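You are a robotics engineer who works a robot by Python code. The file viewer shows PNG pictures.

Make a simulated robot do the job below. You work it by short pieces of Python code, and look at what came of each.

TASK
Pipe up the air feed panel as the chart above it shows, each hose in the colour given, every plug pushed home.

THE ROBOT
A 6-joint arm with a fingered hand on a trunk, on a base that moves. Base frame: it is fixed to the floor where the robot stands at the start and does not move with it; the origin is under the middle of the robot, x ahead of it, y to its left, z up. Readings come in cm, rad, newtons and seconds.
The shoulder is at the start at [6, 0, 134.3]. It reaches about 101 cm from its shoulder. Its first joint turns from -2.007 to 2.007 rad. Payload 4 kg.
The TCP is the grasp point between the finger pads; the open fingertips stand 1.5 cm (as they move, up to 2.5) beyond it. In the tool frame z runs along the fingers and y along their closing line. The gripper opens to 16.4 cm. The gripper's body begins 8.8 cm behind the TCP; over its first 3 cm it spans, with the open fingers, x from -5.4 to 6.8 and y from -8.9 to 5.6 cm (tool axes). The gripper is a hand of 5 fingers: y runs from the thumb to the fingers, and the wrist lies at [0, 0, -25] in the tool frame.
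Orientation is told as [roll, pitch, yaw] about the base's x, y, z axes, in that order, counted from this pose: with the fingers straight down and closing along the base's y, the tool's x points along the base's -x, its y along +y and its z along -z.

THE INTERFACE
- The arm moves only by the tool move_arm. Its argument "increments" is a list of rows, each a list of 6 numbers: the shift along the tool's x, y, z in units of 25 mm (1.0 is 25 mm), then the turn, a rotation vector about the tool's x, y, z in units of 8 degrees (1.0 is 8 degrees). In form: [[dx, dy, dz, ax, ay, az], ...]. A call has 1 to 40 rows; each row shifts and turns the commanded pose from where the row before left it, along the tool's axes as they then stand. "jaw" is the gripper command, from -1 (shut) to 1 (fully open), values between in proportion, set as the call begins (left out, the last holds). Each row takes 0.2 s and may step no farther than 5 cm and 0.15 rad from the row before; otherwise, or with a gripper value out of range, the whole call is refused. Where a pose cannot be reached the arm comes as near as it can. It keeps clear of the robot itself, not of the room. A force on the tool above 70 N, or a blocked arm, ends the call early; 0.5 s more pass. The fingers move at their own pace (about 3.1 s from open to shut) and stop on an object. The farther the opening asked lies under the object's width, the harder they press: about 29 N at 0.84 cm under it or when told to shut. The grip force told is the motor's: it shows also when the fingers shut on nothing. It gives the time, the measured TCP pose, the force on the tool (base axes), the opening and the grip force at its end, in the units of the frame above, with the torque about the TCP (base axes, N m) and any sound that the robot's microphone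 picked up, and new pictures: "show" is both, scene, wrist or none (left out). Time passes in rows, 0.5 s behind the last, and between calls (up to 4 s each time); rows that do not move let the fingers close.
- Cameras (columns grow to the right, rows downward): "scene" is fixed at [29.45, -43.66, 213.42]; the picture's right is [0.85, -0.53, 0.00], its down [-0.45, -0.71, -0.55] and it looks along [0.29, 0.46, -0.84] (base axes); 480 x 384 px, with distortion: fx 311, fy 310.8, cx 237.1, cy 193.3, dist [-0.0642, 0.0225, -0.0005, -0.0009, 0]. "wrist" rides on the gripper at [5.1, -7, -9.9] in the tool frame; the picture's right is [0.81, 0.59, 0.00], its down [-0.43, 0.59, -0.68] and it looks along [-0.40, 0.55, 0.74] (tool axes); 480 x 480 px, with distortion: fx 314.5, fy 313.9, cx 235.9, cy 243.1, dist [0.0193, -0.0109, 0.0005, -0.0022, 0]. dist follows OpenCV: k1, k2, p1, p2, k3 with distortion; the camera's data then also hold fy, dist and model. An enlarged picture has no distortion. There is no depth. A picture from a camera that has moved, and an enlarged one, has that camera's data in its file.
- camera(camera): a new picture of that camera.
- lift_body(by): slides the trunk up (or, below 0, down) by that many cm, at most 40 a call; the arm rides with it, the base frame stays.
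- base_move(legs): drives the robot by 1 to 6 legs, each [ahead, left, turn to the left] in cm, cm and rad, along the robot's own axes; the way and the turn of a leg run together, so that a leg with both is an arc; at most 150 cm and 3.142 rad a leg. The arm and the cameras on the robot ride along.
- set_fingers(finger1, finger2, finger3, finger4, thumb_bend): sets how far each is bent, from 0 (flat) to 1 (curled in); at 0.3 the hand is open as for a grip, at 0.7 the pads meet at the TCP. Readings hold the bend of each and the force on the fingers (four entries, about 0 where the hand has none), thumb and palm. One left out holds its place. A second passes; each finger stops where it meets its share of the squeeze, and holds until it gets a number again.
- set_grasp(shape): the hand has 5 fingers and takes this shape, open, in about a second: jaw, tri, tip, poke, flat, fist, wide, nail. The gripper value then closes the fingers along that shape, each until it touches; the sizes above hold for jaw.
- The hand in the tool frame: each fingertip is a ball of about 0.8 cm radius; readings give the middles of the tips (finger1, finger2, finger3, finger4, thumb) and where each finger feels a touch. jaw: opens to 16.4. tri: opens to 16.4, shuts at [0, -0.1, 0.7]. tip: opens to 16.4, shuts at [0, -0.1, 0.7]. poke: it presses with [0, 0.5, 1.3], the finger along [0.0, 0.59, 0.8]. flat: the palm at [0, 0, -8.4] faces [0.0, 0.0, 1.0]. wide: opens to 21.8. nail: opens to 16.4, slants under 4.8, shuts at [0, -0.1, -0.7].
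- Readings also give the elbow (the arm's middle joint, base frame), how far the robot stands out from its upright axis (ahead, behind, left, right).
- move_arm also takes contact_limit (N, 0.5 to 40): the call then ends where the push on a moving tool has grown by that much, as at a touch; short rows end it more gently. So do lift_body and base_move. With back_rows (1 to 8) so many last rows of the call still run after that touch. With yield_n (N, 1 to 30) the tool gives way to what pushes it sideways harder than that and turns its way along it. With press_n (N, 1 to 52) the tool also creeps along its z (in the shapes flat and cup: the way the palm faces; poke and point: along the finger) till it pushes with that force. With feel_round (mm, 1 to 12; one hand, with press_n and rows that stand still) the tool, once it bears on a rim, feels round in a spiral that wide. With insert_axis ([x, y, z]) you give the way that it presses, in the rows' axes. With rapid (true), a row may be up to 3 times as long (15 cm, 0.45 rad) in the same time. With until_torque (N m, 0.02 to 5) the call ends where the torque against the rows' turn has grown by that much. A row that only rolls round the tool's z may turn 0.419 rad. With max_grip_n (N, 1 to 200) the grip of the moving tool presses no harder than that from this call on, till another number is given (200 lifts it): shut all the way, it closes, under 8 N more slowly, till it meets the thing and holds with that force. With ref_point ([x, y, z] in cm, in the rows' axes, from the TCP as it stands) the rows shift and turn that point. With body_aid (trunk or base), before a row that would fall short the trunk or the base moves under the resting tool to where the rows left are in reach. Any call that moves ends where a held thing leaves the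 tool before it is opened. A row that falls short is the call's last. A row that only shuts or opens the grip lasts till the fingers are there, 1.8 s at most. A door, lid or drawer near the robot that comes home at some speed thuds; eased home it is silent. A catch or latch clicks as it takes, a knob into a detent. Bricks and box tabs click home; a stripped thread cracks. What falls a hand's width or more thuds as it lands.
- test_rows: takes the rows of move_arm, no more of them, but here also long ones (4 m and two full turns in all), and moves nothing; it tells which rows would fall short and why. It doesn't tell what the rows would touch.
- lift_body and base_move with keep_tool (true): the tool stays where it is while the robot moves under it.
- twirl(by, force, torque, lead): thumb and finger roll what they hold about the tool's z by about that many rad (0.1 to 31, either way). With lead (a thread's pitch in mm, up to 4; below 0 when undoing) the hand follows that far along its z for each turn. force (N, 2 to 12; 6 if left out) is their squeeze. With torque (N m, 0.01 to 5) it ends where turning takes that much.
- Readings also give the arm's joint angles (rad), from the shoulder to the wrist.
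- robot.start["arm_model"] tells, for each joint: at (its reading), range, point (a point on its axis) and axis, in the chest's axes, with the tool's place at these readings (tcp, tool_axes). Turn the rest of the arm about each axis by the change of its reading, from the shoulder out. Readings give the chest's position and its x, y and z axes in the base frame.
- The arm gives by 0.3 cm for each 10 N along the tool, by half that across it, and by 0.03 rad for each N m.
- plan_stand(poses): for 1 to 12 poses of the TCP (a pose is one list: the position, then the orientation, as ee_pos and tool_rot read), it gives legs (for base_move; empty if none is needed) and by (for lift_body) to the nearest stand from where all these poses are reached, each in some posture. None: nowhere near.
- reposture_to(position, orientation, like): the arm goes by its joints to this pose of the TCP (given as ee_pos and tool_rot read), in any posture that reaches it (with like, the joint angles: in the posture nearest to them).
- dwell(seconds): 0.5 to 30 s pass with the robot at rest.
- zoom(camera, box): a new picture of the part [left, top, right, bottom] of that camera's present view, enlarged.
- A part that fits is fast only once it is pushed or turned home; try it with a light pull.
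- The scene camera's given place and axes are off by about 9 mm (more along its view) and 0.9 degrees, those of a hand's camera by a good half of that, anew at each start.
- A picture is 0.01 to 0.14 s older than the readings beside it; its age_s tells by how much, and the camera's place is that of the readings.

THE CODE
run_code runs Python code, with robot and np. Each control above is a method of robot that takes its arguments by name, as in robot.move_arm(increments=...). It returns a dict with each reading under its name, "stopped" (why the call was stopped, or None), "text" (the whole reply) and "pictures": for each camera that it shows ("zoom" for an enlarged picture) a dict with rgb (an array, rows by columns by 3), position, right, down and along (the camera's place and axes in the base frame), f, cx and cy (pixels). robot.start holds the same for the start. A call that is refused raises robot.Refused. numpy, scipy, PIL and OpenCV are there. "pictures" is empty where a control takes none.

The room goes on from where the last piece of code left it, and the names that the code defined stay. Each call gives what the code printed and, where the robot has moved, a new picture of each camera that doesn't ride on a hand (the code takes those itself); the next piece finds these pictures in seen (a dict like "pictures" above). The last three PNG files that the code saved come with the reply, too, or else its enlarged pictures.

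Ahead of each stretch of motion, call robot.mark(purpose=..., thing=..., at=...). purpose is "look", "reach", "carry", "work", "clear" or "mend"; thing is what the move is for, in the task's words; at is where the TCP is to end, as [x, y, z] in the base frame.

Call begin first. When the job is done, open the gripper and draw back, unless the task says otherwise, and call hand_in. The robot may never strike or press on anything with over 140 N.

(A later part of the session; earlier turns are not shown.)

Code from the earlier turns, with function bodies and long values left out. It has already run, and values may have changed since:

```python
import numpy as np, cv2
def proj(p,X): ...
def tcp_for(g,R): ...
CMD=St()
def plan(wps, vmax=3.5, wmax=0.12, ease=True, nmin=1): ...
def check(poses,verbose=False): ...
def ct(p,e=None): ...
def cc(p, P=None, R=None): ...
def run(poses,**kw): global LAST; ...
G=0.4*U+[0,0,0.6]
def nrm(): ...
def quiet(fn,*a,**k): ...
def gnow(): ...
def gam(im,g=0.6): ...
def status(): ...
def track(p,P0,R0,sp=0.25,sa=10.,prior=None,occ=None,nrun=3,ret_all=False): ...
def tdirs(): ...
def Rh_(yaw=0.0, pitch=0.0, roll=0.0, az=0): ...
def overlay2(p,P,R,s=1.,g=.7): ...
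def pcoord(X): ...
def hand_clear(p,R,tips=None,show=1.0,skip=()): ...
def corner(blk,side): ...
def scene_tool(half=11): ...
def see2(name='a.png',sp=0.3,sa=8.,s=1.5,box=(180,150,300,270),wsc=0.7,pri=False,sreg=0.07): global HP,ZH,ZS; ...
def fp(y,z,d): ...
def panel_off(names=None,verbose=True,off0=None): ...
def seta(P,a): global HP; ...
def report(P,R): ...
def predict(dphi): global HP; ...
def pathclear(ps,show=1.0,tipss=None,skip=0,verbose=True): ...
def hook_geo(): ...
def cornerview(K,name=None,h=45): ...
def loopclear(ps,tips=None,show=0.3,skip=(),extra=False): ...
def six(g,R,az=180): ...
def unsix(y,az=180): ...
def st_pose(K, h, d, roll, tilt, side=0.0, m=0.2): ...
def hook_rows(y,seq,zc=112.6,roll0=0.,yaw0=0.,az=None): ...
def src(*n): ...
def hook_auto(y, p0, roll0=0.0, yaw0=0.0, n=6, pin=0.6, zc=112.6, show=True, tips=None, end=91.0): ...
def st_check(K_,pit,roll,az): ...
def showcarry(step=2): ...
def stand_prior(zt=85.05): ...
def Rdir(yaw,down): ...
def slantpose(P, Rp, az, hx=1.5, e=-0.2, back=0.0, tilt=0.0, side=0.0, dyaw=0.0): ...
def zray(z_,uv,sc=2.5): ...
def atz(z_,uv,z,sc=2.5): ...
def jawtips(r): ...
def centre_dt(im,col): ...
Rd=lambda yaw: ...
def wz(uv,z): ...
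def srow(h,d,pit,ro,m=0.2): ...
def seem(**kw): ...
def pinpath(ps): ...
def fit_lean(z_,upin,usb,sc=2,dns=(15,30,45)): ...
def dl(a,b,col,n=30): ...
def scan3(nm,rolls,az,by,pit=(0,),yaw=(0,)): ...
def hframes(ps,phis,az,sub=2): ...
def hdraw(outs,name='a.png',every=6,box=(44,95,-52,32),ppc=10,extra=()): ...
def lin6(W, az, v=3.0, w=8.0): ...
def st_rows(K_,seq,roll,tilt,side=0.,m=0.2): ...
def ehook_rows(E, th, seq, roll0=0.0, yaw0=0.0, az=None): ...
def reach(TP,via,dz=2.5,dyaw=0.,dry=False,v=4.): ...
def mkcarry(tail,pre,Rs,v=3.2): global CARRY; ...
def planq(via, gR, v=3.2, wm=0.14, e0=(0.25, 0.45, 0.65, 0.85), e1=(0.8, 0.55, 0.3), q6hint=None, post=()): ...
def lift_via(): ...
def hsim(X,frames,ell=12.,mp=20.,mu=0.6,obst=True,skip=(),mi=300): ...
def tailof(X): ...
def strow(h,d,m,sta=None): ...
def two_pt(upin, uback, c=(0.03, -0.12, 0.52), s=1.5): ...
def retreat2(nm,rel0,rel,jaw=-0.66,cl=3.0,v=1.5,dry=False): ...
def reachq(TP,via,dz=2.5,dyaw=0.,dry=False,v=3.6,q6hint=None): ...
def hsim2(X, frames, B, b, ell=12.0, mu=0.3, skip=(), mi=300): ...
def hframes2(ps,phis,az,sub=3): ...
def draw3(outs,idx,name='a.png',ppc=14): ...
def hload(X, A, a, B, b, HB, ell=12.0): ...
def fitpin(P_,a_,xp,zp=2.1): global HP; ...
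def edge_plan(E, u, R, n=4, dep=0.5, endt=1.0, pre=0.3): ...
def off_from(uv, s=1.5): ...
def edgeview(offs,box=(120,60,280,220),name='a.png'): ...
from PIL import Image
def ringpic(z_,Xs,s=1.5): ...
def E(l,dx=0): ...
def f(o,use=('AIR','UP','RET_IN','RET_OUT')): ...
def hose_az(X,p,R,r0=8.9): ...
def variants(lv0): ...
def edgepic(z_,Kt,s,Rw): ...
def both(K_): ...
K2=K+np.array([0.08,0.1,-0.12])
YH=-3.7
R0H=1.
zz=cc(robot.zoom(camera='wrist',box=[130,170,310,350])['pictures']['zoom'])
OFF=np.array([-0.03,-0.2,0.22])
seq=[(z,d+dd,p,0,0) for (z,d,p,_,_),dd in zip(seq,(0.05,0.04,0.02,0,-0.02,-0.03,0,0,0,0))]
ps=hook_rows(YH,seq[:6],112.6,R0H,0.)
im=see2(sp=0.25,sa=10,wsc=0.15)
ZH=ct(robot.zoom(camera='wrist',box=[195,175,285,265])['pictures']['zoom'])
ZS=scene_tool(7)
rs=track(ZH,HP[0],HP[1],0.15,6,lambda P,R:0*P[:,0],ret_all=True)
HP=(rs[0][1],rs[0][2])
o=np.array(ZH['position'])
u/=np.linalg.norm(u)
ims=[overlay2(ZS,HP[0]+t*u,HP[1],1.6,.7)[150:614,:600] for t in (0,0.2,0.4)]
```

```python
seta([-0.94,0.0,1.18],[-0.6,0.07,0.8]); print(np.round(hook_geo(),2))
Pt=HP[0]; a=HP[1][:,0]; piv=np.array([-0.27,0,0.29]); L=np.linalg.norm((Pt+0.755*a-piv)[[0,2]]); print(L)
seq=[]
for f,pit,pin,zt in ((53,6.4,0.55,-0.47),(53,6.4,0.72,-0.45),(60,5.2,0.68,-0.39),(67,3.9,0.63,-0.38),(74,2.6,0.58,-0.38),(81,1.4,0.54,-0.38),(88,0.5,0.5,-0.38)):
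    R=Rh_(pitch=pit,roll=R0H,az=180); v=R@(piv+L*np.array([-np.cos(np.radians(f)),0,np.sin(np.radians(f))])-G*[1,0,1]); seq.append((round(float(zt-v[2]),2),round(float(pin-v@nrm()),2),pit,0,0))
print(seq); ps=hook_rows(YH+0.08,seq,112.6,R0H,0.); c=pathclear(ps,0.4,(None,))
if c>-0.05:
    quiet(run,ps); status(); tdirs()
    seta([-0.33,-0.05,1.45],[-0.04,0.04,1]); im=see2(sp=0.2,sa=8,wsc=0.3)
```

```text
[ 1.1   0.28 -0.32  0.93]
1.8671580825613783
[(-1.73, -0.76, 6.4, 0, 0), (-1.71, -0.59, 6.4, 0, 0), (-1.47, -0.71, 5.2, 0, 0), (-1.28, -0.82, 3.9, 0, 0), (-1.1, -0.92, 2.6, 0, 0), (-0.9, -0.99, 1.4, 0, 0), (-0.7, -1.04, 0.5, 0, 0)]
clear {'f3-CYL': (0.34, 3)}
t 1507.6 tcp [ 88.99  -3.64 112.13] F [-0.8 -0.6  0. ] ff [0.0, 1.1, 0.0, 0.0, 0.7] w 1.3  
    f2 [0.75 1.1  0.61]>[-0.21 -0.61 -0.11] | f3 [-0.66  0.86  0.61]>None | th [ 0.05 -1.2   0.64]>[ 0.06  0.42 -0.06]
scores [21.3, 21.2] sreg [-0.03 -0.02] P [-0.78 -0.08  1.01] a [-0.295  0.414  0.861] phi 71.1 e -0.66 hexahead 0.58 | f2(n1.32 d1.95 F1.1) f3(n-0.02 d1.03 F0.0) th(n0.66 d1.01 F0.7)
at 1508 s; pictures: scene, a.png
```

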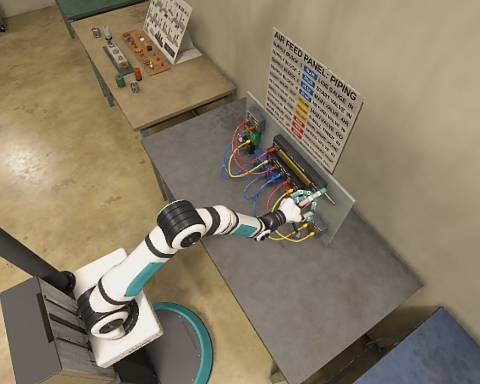

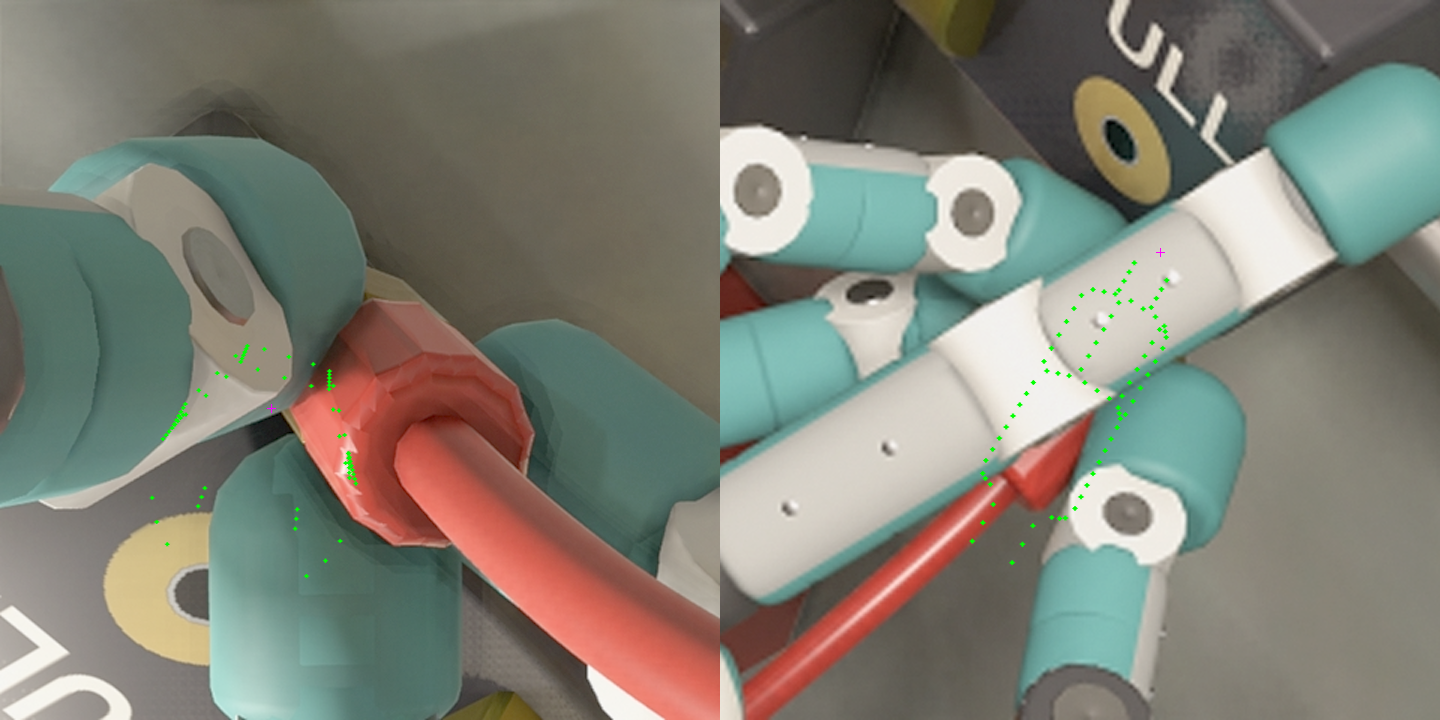

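```python
ZH=ct(robot.zoom(camera='wrist',box=[190,165,290,265])['pictures']['zoom']); ZS=scene_tool(7)
cands=[]
for P0,a0 in (([-0.5,-0.1,1.5],[-0.4,0.15,0.9]),([-0.3,-0.2,1.6],[-0.3,0.1,0.95]),([-0.6,0.1,1.6],[-0.42,0.25,0.87]),([-0.3,-0.4,1.3],[-0.35,0.0,0.93])):
    seta(P0,a0); rs=track(ZH,HP[0],HP[1],0.25,8,lambda P,R:0*P[:,0],ret_all=True); cands.append(rs[0]); print(round(rs[0][0],1),end=' '); report(rs[0][1],rs[0][2])
b=max(cands,key=lambda r:r[0]); HP=(b[1],b[2]); o=np.array(ZH['position']); u=HP[0]-2.5*HP[1][:,0]-o; u/=np.linalg.norm(u)
ims=[overlay2(ZS,HP[0]+t*u,HP[1],1.6,.7)[150:614,:600] for t in (-0.3,0,0.3)]
Image.fromarray(np.hstack(ims)).save('b.png'); Image.fromarray(overlay2(ZH,*HP,1.8,.6)).save('a.png')
```

```text
37.8 P [ 0.13 -0.44  1.11] a [-0.383  0.165  0.909] phi 67.2 e 0.27 hexahead 0.35 | f2(n0.38 d1.68 F1.1) f3(n-0.92 d1.60 F0.0) th(n-0.26 d0.73 F0.7)
37.8 P [ 0.13 -0.44  1.1 ] a [-0.383  0.167  0.909] phi 67.1 e 0.27 hexahead 0.34 | f2(n0.38 d1.68 F1.1) f3(n-0.92 d1.60 F0.0) th(n-0.26 d0.73 F0.7)
36.4 P [ 0.11 -0.52  1.1 ] a [-0.394  0.141  0.908] phi 66.6 e 0.24 hexahead 0.35 | f2(n0.40 d1.75 F1.1) f3(n-0.90 d1.65 F0.0) th(n-0.23 d0.66 F0.7)
39.0 P [ 0.13 -0.5   1.04] a [-0.392  0.165  0.905] phi 66.6 e 0.24 hexahead 0.28 | f2(n0.39 d1.72 F1.1) f3(n-0.90 d1.62 F0.0) th(n-0.24 d0.68 F0.7)
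at 1508 s; pictures: b.png, a.png
```

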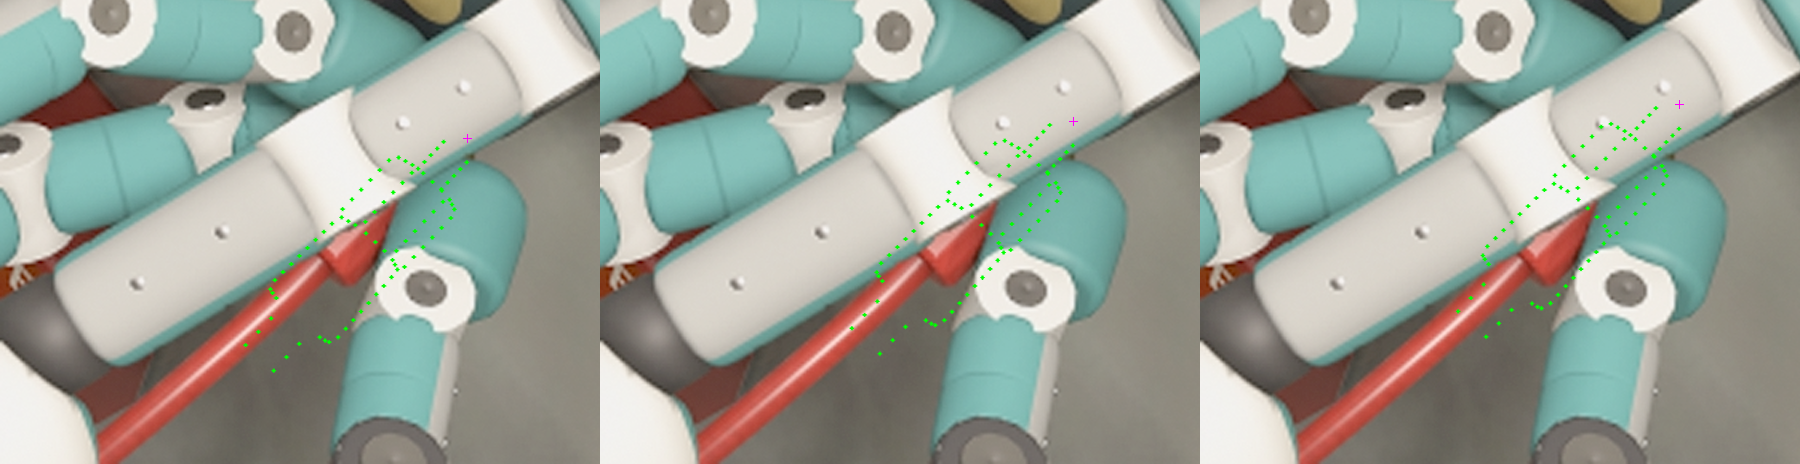

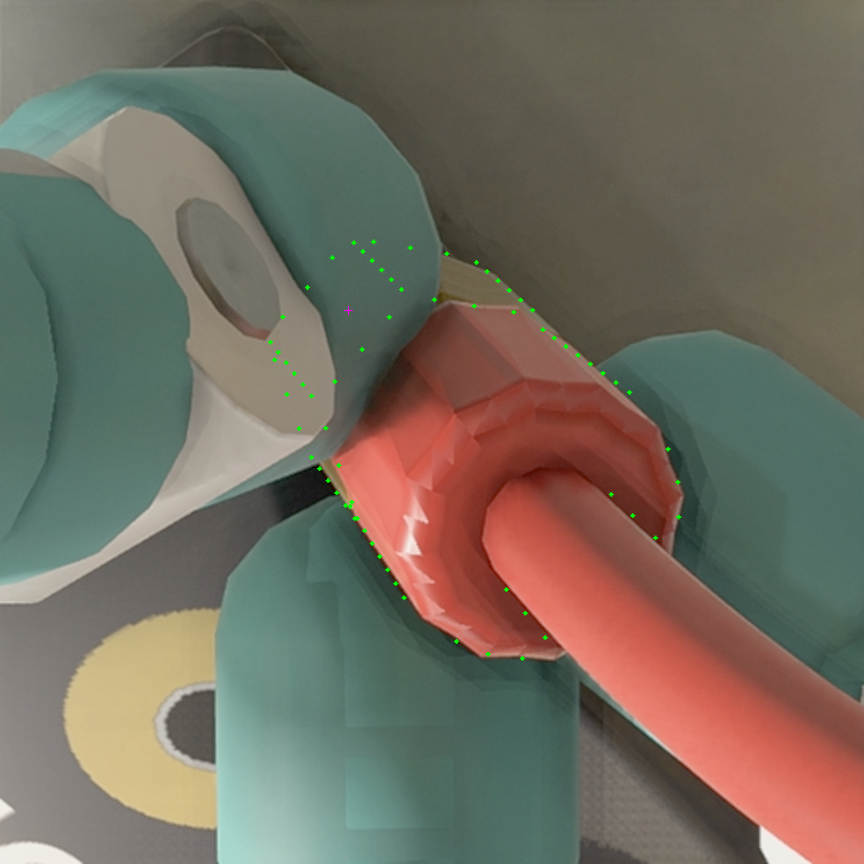

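```python
seta(HP[0]+0.72*u,HP[1][:,0]); report(*HP)
p=CMD.p+[0,0,-0.13]
quiet(run,[(p,CMD.R.copy())]*3,jaw=-1,max_grip_n=10); status(); tdirs()
def refit(sp=0.15,sa=6,ts=(-0.3,0,0.3)):
    global ZH,ZS,HP,UU
    ZH=ct(robot.zoom(camera='wrist',box=[190,160,290,260])['pictures']['zoom']); ZS=scene_tool(7); P0=HP[0].copy(); o=np.array(ZH['position']); UU=P0-2.5*HP[1][:,0]-o; UU/=np.linalg.norm(UU)
    rs=track(ZH,HP[0],HP[1],sp,sa,lambda P,R:0.5*(((P-P0)@UU)/0.06)**2,ret_all=True); HP=(rs[0][1],rs[0][2]); print(round(rs[0][0],1),end=' '); report(*HP)
    Image.fromarray(np.hstack([overlay2(ZS,HP[0]+t*UU,HP[1],1.6,.7)[100:564,:600] for t in ts])).save('b.png'); Image.fromarray(overlay2(ZH,*HP,1.8,.6)).save('a.png')
refit()
```

```text
P [-0.11 -0.11  1.6 ] a [-0.392  0.165  0.905] phi 66.6 e 0.25 hexahead 0.94 | f2(n0.39 d1.45 F1.1) f3(n-0.90 d1.40 F0.0) th(n-0.24 d0.95 F0.7)
t 1508.7 tcp [ 88.99  -3.64 112.  ] F [ 0.1  0.2 -0.3] ff [0.0, 3.7, 2.2, 0.0, 3.8] w 1.2  
    f2 [0.75 0.95 0.6 ]>[-0.27 -0.48 -0.15] | f3 [-0.59  0.81  0.44]>[ 0.3  -0.31  0.09] | th [-0.04 -1.17  0.43]>[0.07 0.42 0.13]
31.5 P [-0.16  0.16  1.38] a [-0.467  0.242  0.85 ] phi 61.2 e 0.28 hexahead 0.93 | f2(n0.42 d1.12 F3.7) f3(n-0.83 d1.14 F2.2) th(n-0.35 d1.13 F3.8)
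at 1509 s; pictures: scene, b.png, a.png
```

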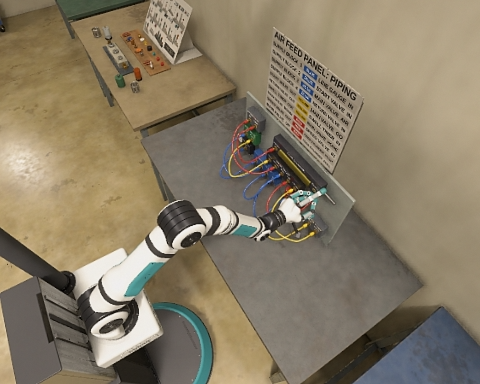

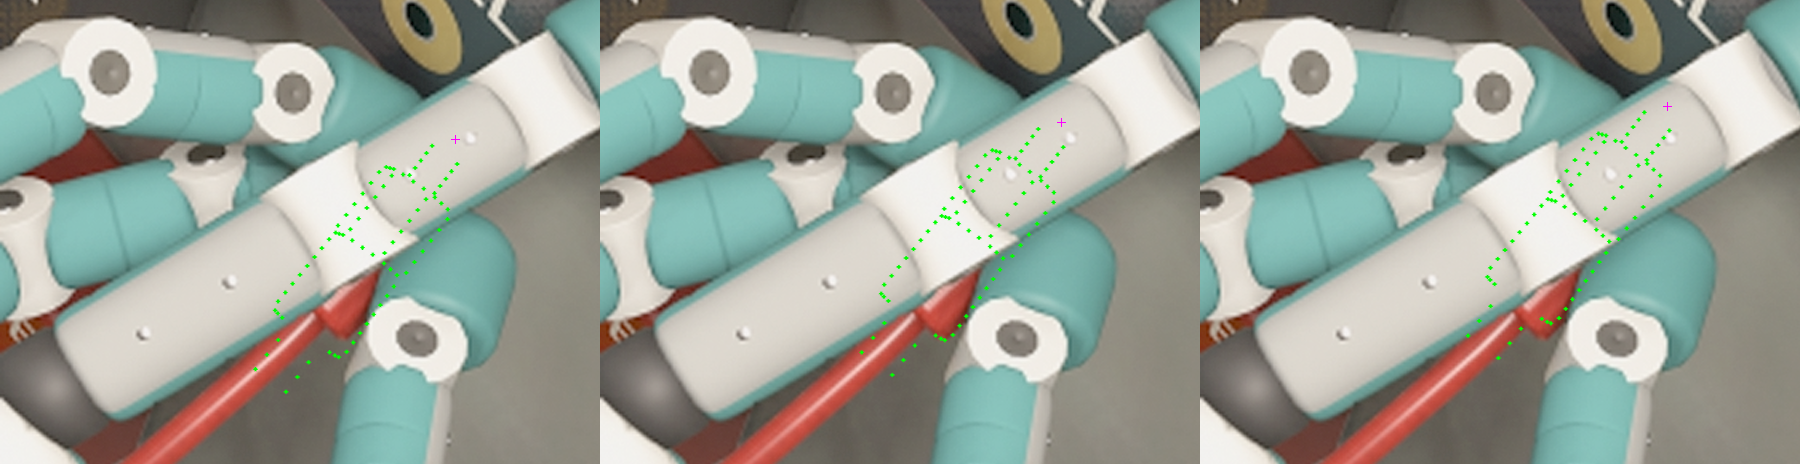

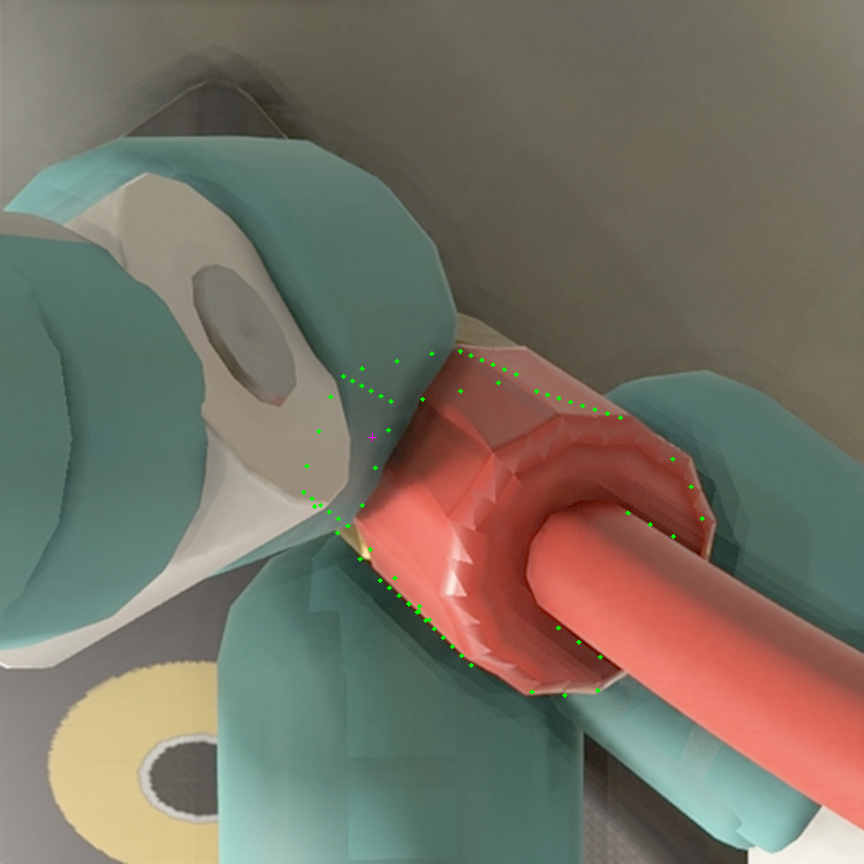

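```python
seta([-0.17,-0.05,1.42],[-0.47,0.17,0.865])
p0=CMD.p.copy(); R=CMD.R.copy()
quiet(run,[(p0+[0.02,0.05,0.14],R),(p0+[0.0,0.11,0.28],R),(p0+[-0.02,0.17,0.42],R)],max_grip_n=11); status(); tdirs()
seta([0.05,-0.12,1.5],[-0.27,0.1,0.955]); refit()
```

```text
t 1509.6 tcp [ 88.97  -3.47 112.42] F [ 0.   0.1 -1.1] ff [0.0, 3.7, 1.5, 0.0, 3.8] w 1.18  
    f2 [0.85 0.99 0.6 ]>[-0.32 -0.4   0.  ] | f3 [-0.51  0.69  0.42]>[ 0.5  -0.27  0.13] | th [-0.04 -0.96  0.37]>[0.13 0.1  0.13]
31.5 P [ 0.28 -0.03  1.53] a [-0.244  0.151  0.958] phi 75.7 e 0.48 hexahead 0.99 | f2(n0.32 d1.21 F3.7) f3(n-1.04 d1.34 F1.5) th(n-0.60 d0.97 F3.8)
at 1510 s; pictures: scene, b.png, a.png
```

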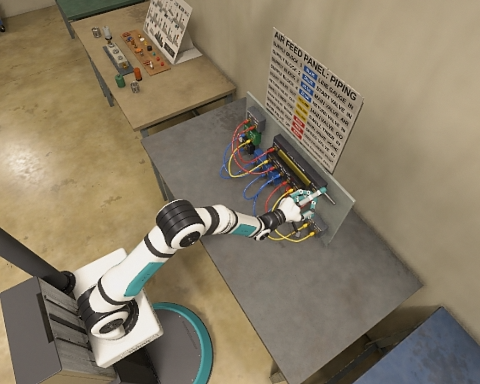

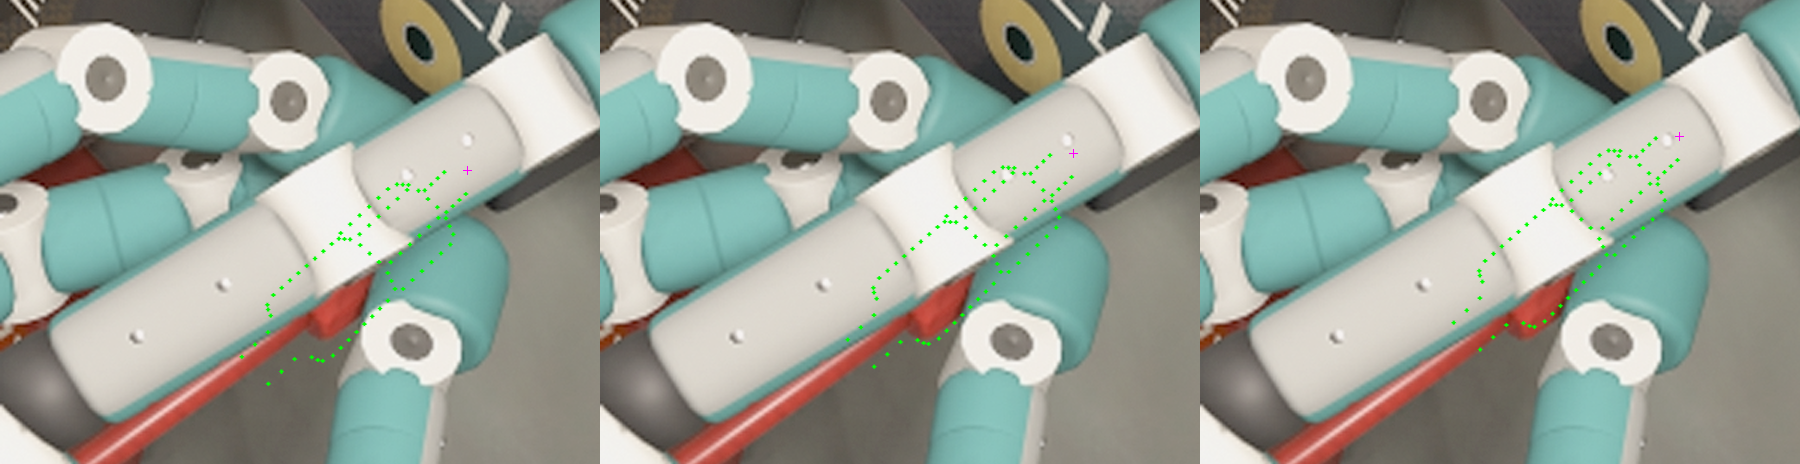

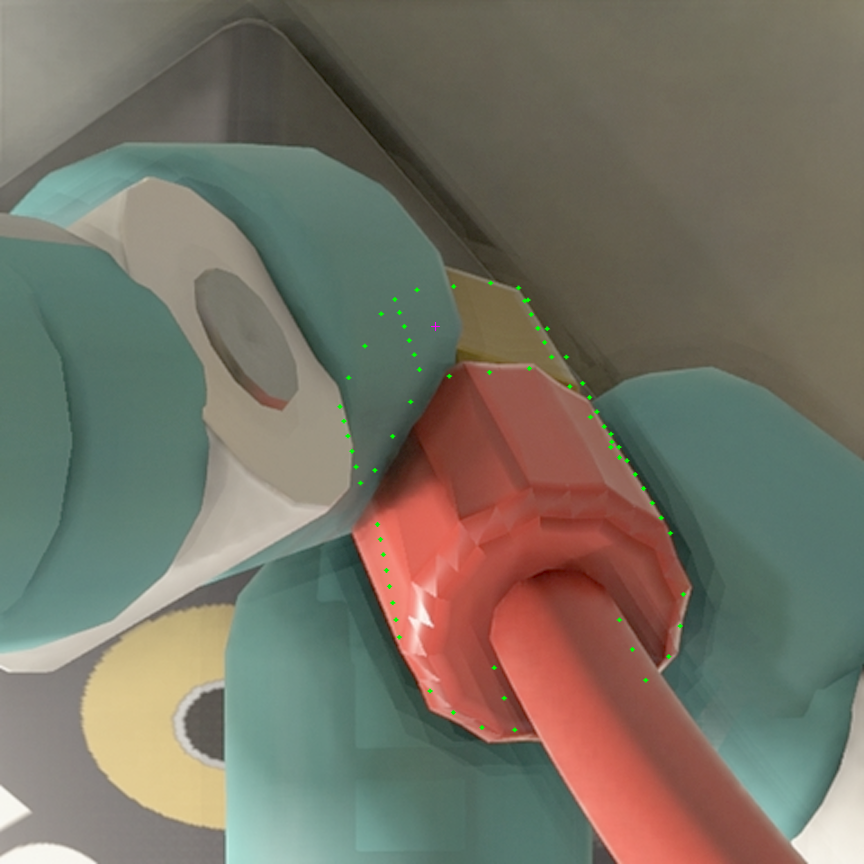

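```python
seta(HP[0]+0.08*UU,HP[1][:,0]); OK2=K2-corner('CYL','R')
for sta in ((47,10,3),(47,9,7),(44,8,6),(40,8,4),(50,10,8)):
    for h,d,m in ((1.6,0.45,-0.3),(0.62,0.45,-0.2)):
        g,R=st_pose(K2,h,d,*sta,m); print(sta,h,(R.T@nrm()).round(2),hand_clear(tcp_for(g,R)-OK2,R,None,0.6))
g,R=st_pose(K2,1.7,-2.3,44,8,6,-0.3); A0=six(gnow(),CMD.R,180); Z=six(g,R,180); print(A0.round(1),Z.round(1))
ys=[A0+[-0.5,0,-0.12,0,0,0],A0+[-1.3,0,0,0,0,0],np.r_[A0[0]-1.6,-4.3,116.3,20,4,3],Z]
ps=plan([unsix(y,180) for y in ys],1.8,0.1,True); check(ps); pathclear(ps,0.8,(None,),skip=1); loopclear(ps,None,1.0)
print([pcoord(p+R@(HP[0]+HP[1][:,0])-OFF)[0].round(1).tolist() for p,R in ps])
```

```text
(47, 10, 3) 1.6 [-0.17  0.05  0.98] {'f4-PLATE': 0.12, 'f1-CYL': 0.22, 'f1-BARREL3': 0.36, 'f1-BARREL2': 0.38}
(47, 10, 3) 0.62 [-0.17  0.05  0.98] {'f2-CYL': -0.02, 'th-CYL': 0.02, 'f1-BARREL3': 0.26, 'f4-PLATE': 0.29, 'f1-BARREL2': 0.36, 'f1-CYL': 0.49}
(47, 9, 7) 1.6 [-0.16  0.12  0.98] {'f1-CYL': 0.25, 'f1-BARREL3': 0.32, 'f1-BARREL2': 0.32, 'f4-PLATE': 0.47, 'f1-BARREL': 0.52}
(47, 9, 7) 0.62 [-0.16  0.12  0.98] {'f2-CYL': -0.05, 'th-CYL': 0.04, 'f1-BARREL3': 0.21, 'f1-BARREL2': 0.28, 'f1-CYL': 0.5, 'f1-BARREL': 0.58}
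(44, 8, 6) 1.6 [-0.14  0.1   0.98] {'f1-CYL': 0.09}
(44, 8, 6) 0.62 [-0.14  0.1   0.98] {'f2-CYL': -0.1, 'th-CYL': 0.04, 'f1-CYL': 0.45, 'f1-BARREL3': 0.53}
(40, 8, 4) 1.6 [-0.14  0.07  0.99] {'f1-CYL': 0.03}
(40, 8, 4) 0.62 [-0.14  0.07  0.99] {'f2-CYL': -0.17, 'th-CYL': 0.03, 'f1-CYL': 0.56}
(50, 10, 8) 1.6 [-0.17  0.14  0.98] {'f1-BARREL2': -0.09, 'f1-BARREL3': 0.1, 'f1-BARREL': 0.12, 'f4-PLATE': 0.34, 'f1-CYL': 0.42}
(50, 10, 8) 0.62 [-0.17  0.14  0.98] {'f2-CYL': -0.0, 'th-CYL': 0.03, 'f1-BARREL2': 0.05, 'f1-BARREL3': 0.08, 'f1-BARREL': 0.33, 'f4-PLATE': 0.52}
[ 89.6  -3.7 112.4   1.    0.5   0. ] [ 88.8  -5.6 121.4  44.5   9.9   1.3]
rows 11 margin 26 deg, max dq 0.12, min|q5| 32, end q [  0.  31. 100.  -4. -32. -43.]
clear {}
loops {}
[[0.3, -3.1, 112.0], [-0.5, -3.1, 112.3], [-0.6, -3.2, 113.2], [-0.7, -3.4, 114.4], [-0.8, -3.6, 115.7], [-0.7, -3.8, 116.8], [-0.6, -4.1, 117.8], [-0.5, -4.4, 118.9], [-0.3, -4.7, 120.0], [-0.1, -4.9, 120.7], [0.0, -5.0, 121.1]]
at 1510 s; pictures: none, as the robot has not moved
```

```python
STA=(48,10.5,6); g,R=st_pose(K2,1.7,-1.9,*STA,-0.3); Z=six(g,R,180)
ys=[A0+[-0.6,0,-0.12,0,0,0],A0+[-1.5,0,0.1,0,0,0],np.r_[A0[0]-1.8,-4.3,116.3,22,5,3],np.r_[Z[0]-0.9,Z[1]+0.25,Z[2]-0.8,44,10,Z[5]],Z]
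ps=plan([unsix(y,180) for y in ys],1.8,0.1,True); check(ps); pathclear(ps,0.8,(None,),skip=1)
robot.mark(purpose='mend',thing='red hose plug: nudge it back into the finger groove on the block corner',at=list(map(float,ps[-1][0])))
quiet(run,ps); status(); tdirs()
OFF=panel_off(); im=see2(sp=0.2,sa=8); cornerview(K2,'b.png')
```

```text
rows 12 margin 26 deg, max dq 0.12, min|q5| 29, end q [  1.  32.  99. -12. -29. -32.]
clear {}
t 1512.4 tcp [ 88.65  -5.64 121.59] F [0.2 0.1 0.2] ff [0.0, 3.9, 1.6, 0.1, 4.6] w 1.18  
    f2 [0.85 0.99 0.6 ]>[-0.37 -0.43 -0.08] | f3 [-0.64  0.7   0.46]>[ 0.58 -0.4   0.18] | th [-0.04 -0.96  0.37]>[0.14 0.2  0.12]
PULL [-0.13 -0.2   0.15] 96% => off [-0.1  -0.19  0.15] sd [0.14 0.06 0.04]
scores [53.7, 53.5] sreg [ 0.03 -0.07] P [ 0.1  -0.31  1.57] a [-0.353  0.046  0.935] phi 69.3 e 0.45 hexahead 1.01 | f2(n0.37 d1.40 F3.9) f3(n-1.08 d1.50 F1.6) th(n-0.55 d0.82 F4.6)
at 1512 s; pictures: scene, a.png, b.png
```

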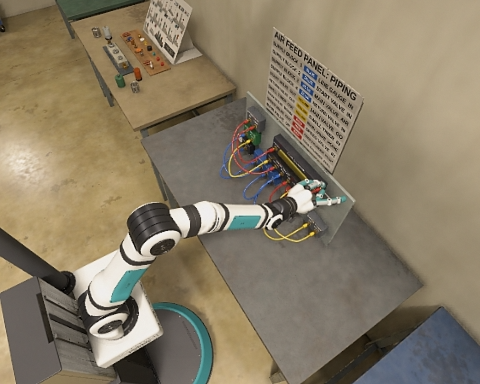

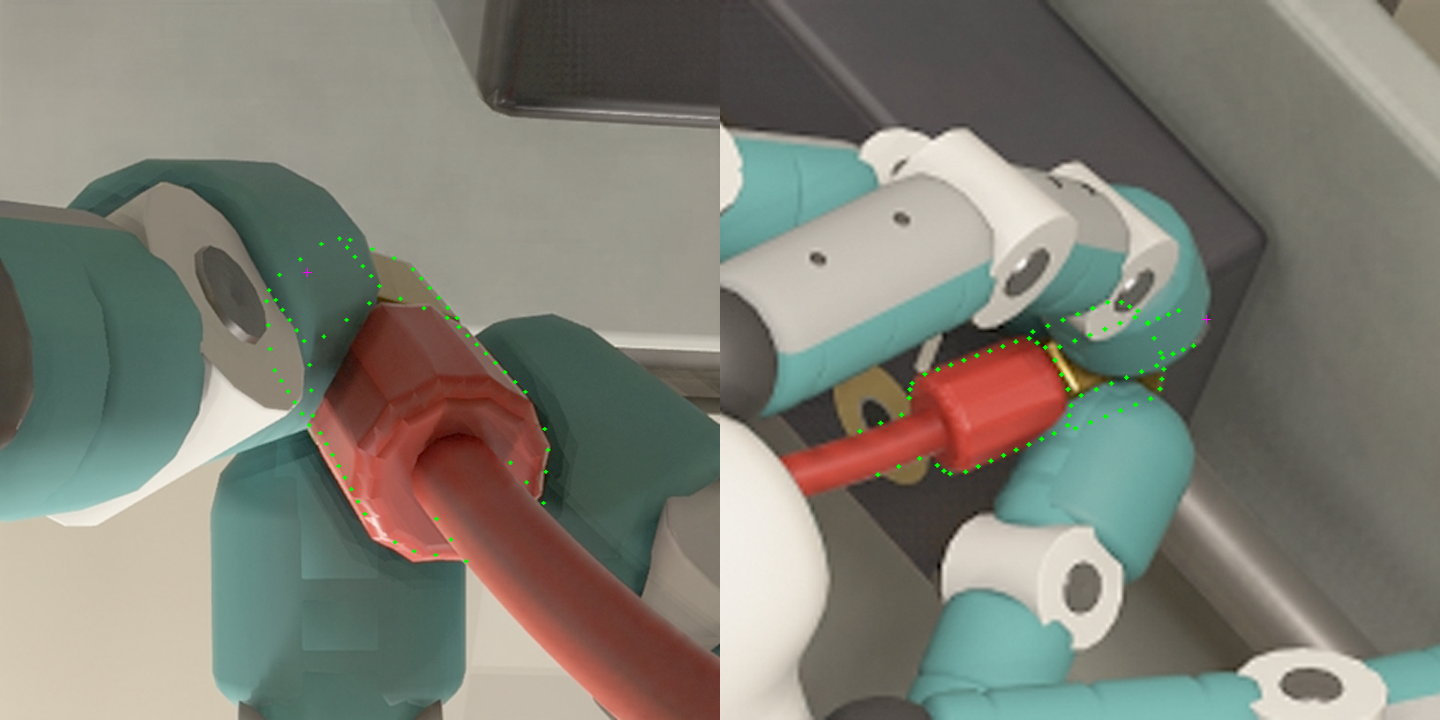

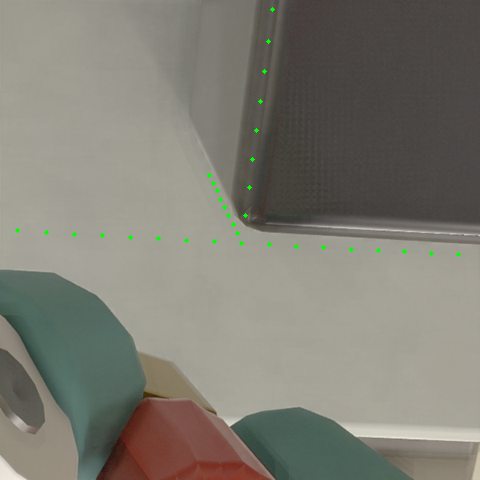

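```python
K=K2+np.array([-0.03,-0.04,-0.06]); OKK=K-corner('CYL','R')
rows=[(1.62,-1.0,-0.4),(1.5,0.0,-0.48),(1.42,0.42,-0.5),(1.14,0.42,-0.41),(0.95,0.42,-0.32),(0.8,0.42,-0.25),(0.66,0.42,-0.2)]
ps=[strow(*r) for r in rows]
for r,(p,R) in zip(rows,ps): print(r,hand_clear(p-OKK,R,None,0.4))
robot.mark(purpose='mend',thing='red hose plug: nudge it back into the finger groove on the block corner',at=list(map(float,ps[-1][0])))
quiet(run,ps,max_grip_n=8.5); status(); tdirs()
seta([-0.12,-0.05,1.57],[-0.2,0.06,0.98]); seem(sp=0.2,sa=8)
```

```text
(1.62, -1.0, -0.4) {}
(1.5, 0.0, -0.48) {'f1-BARREL2': 0.1, 'f1-BARREL': 0.27}
(1.42, 0.42, -0.5) {'f1-BARREL2': -0.06, 'f1-BARREL3': 0.11, 'f1-BARREL': 0.18, 'f4-PLATE': 0.2}
(1.14, 0.42, -0.41) {'f1-BARREL2': -0.04, 'f1-BARREL3': 0.06, 'f1-BARREL': 0.25, 'f4-PLATE': 0.26, 'th-CYL': 0.37}
(0.95, 0.42, -0.32) {'f1-BARREL2': 0.07, 'f1-BARREL3': 0.1, 'th-CYL': 0.23, 'f2-CYL': 0.28, 'f4-PLATE': 0.3, 'f1-BARREL': 0.36}
(0.8, 0.42, -0.25) {'f2-CYL': 0.13, 'th-CYL': 0.14, 'f1-BARREL3': 0.16, 'f1-BARREL2': 0.17, 'f4-PLATE': 0.34}
(0.66, 0.42, -0.2) {'f2-CYL': 0.01, 'th-CYL': 0.06, 'f1-BARREL3': 0.23, 'f1-BARREL2': 0.27, 'f4-PLATE': 0.37}
t 1514.3 tcp [ 90.68  -4.8  120.33] F [ 1.8 -3.1  4.7] ff [0.1, 4.3, 3.9, 0.0, 5.1] w 1.12  
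    f2 [0.64 1.15 0.58]>[-0.29 -0.54 -0.06] | f3 [-0.69  0.76  0.51]>[ 0.55 -0.39  0.1 ] | th [-0.01 -0.86  0.46]>[0.05 0.1  0.02]
scores [51.1, 51.0] sreg [ 0.02 -0.07] P [ 0.09 -0.25  1.5 ] a [-0.231 -0.02   0.973] phi 76.6 e 0.34 hexahead 0.95 | f2(n0.32 d1.41 F4.3) f3(n-0.99 d1.40 F3.9) th(n-0.34 d0.72 F5.1)
axis at z=0.5 [ 0.33 -0.22  0.5 ] {'f1-BARREL3': -0.01, 'th-CYL': 0.05, 'f1-BARREL2': 0.06, 'f4-PLATE': 0.1, 'f1-CYL': 0.36, 'f1-BARREL': 0.37, 'f2-CYL': 0.4}
at 1514 s; pictures: scene, a.png
```

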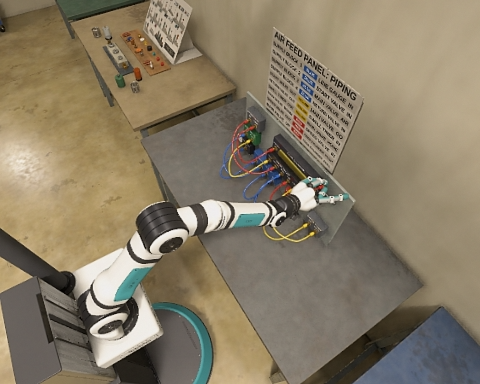

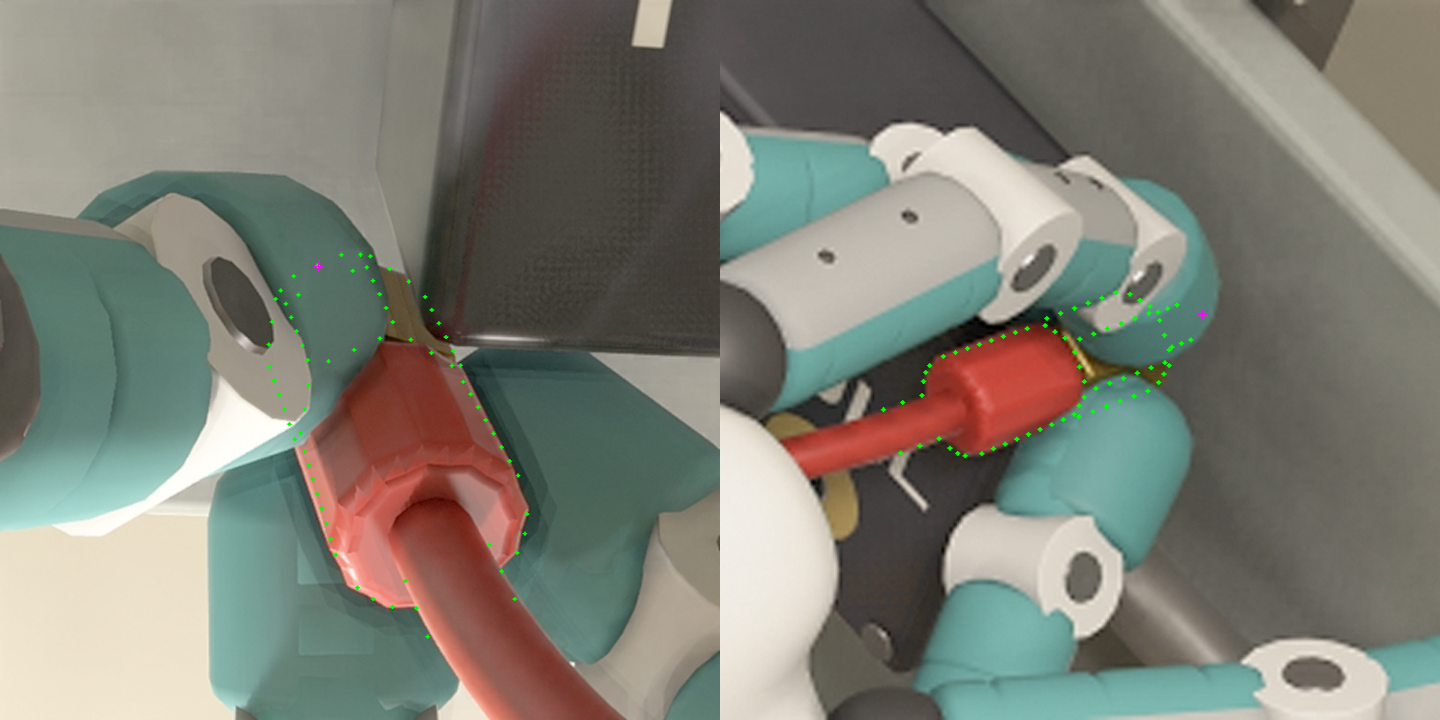

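```python
ps=[strow(0.62,0.42,-0.19),strow(0.56,0.42,-0.17),strow(0.5,0.42,-0.14),strow(0.46,0.42,-0.12)]
quiet(run,ps,max_grip_n=4); status(); tdirs()
seta([-0.08,-0.15,1.53],[-0.2,0.0,0.98]); seem(sp=0.2,sa=8)
```

```text
t 1515.5 tcp [ 90.64  -4.7  120.14] F [ 1.1 -0.9  4.7] ff [0.0, 2.4, 2.9, 0.1, 2.0] w 1.09  
    f2 [0.67 1.17 0.57]>[-0.24 -0.6   0.  ] | f3 [-0.8   0.87  0.62]>[ 0.45 -0.34  0.11] | th [-0.02 -0.98  0.51]>[0.05 0.26 0.09]
scores [53.5, 53.4] sreg [-0.01 -0.07] P [-0.02 -0.2   1.57] a [-0.227 -0.02   0.974] phi 76.9 e 0.25 hexahead 0.99 | f2(n0.44 d1.42 F2.4) f3(n-0.98 d1.43 F2.9) th(n-0.24 d0.84 F2.0)
axis at z=0.5 [ 0.23 -0.17  0.5 ] {'th-CYL': -0.0, 'f2-CYL': 0.26, 'f4-PLATE': 0.3}
at 1516 s; pictures: scene, a.png
```

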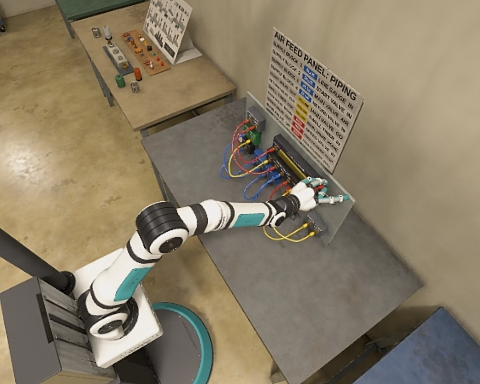

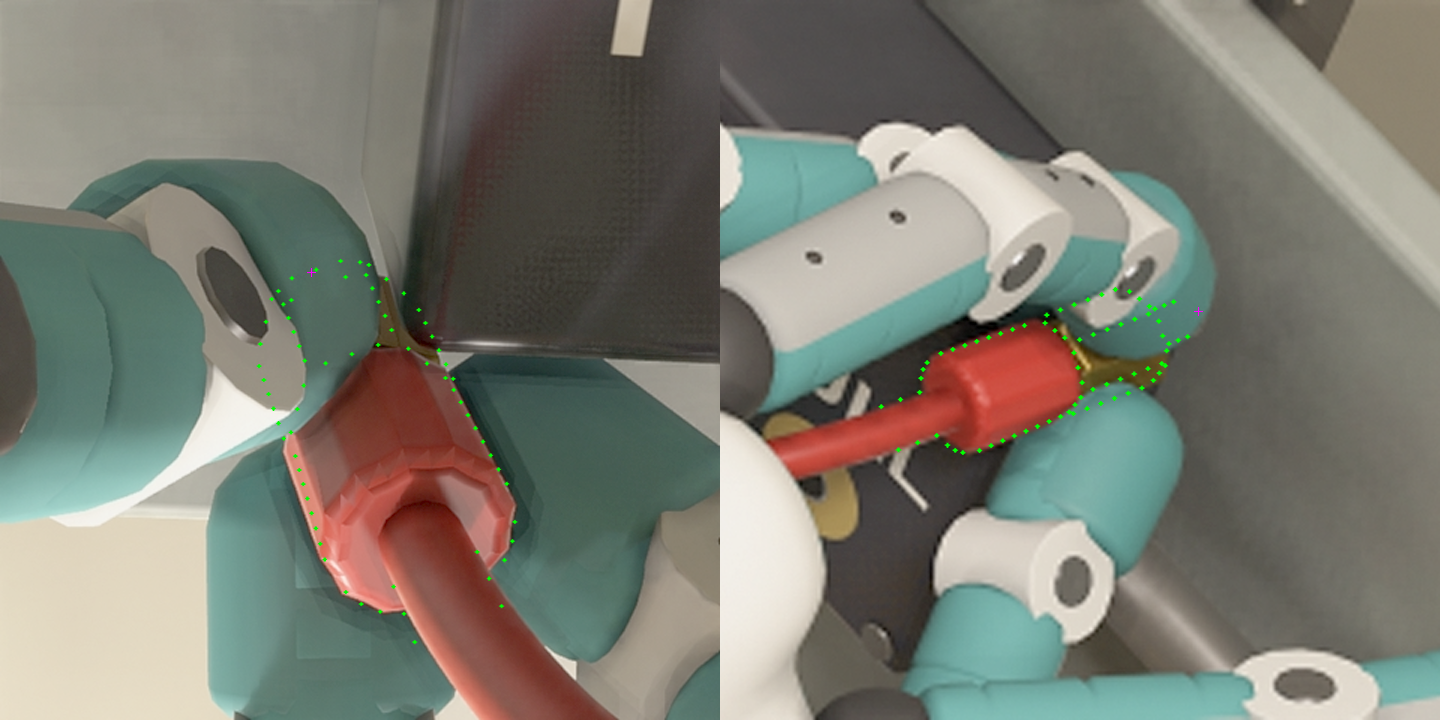

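```python
quiet(run,[strow(0.4,0.42,-0.11),strow(0.33,0.42,-0.09),strow(0.3,0.42,-0.08)],max_grip_n=3.5); status(); tdirs()
quiet(run,[strow(0.34,0.42,-0.1),strow(0.42,0.42,-0.12),strow(0.55,0.42,-0.17),strow(0.75,0.4,-0.24),strow(0.95,0.3,-0.3)],max_grip_n=16); status(); tdirs()
seta([-0.12,-0.15,1.55],[-0.2,0.0,0.98]); seem(sp=0.2,sa=8)
```

```text
t 1516.5 tcp [ 90.6   -4.61 120.01] F [-1.2  1.5  5.4] ff [0.1, 1.9, 4.2, 0.0, 0.9] w 1.08  
    f2 [0.77 1.11 0.72]>[-0.55 -0.38 -0.23] | f3 [-0.83  1.07  0.6 ]>[ 0.47 -0.4   0.27] | th [-0.02 -0.98  0.51]>[ 0.02  0.38 -0.03]
t 1518.0 tcp [ 90.63  -4.96 120.61] F [-0.4 -0.4 -1.2] ff [0.1, 8.3, 8.6, 0.0, 13.4] w 0.96  
    f2 [0.66 1.02 0.58]>[-0.31 -0.45 -0.08] | f3 [-0.7   0.99  0.65]>[ 0.21 -0.31 -0.01] | th [-0.02 -0.95  0.48]>[ 0.03  0.22 -0.05]
scores [58.0, 57.9] sreg [-0.02 -0.13] P [-0.26 -0.24  1.52] a [-0.27  -0.001  0.963] phi 74.3 e 0.03 hexahead 1.00 | f2(n0.63 d1.41 F8.3) f3(n-0.66 d1.39 F8.6) th(n-0.05 d0.71 F13.4)
axis at z=0.5 [ 0.03 -0.24  0.5 ] {'th-CYL': 0.11, 'f4-PLATE': 0.26, 'f2-CYL': 0.27, 'f1-BARREL3': 0.27, 'f1-BARREL2': 0.27}
at 1518 s; pictures: scene, a.png
```

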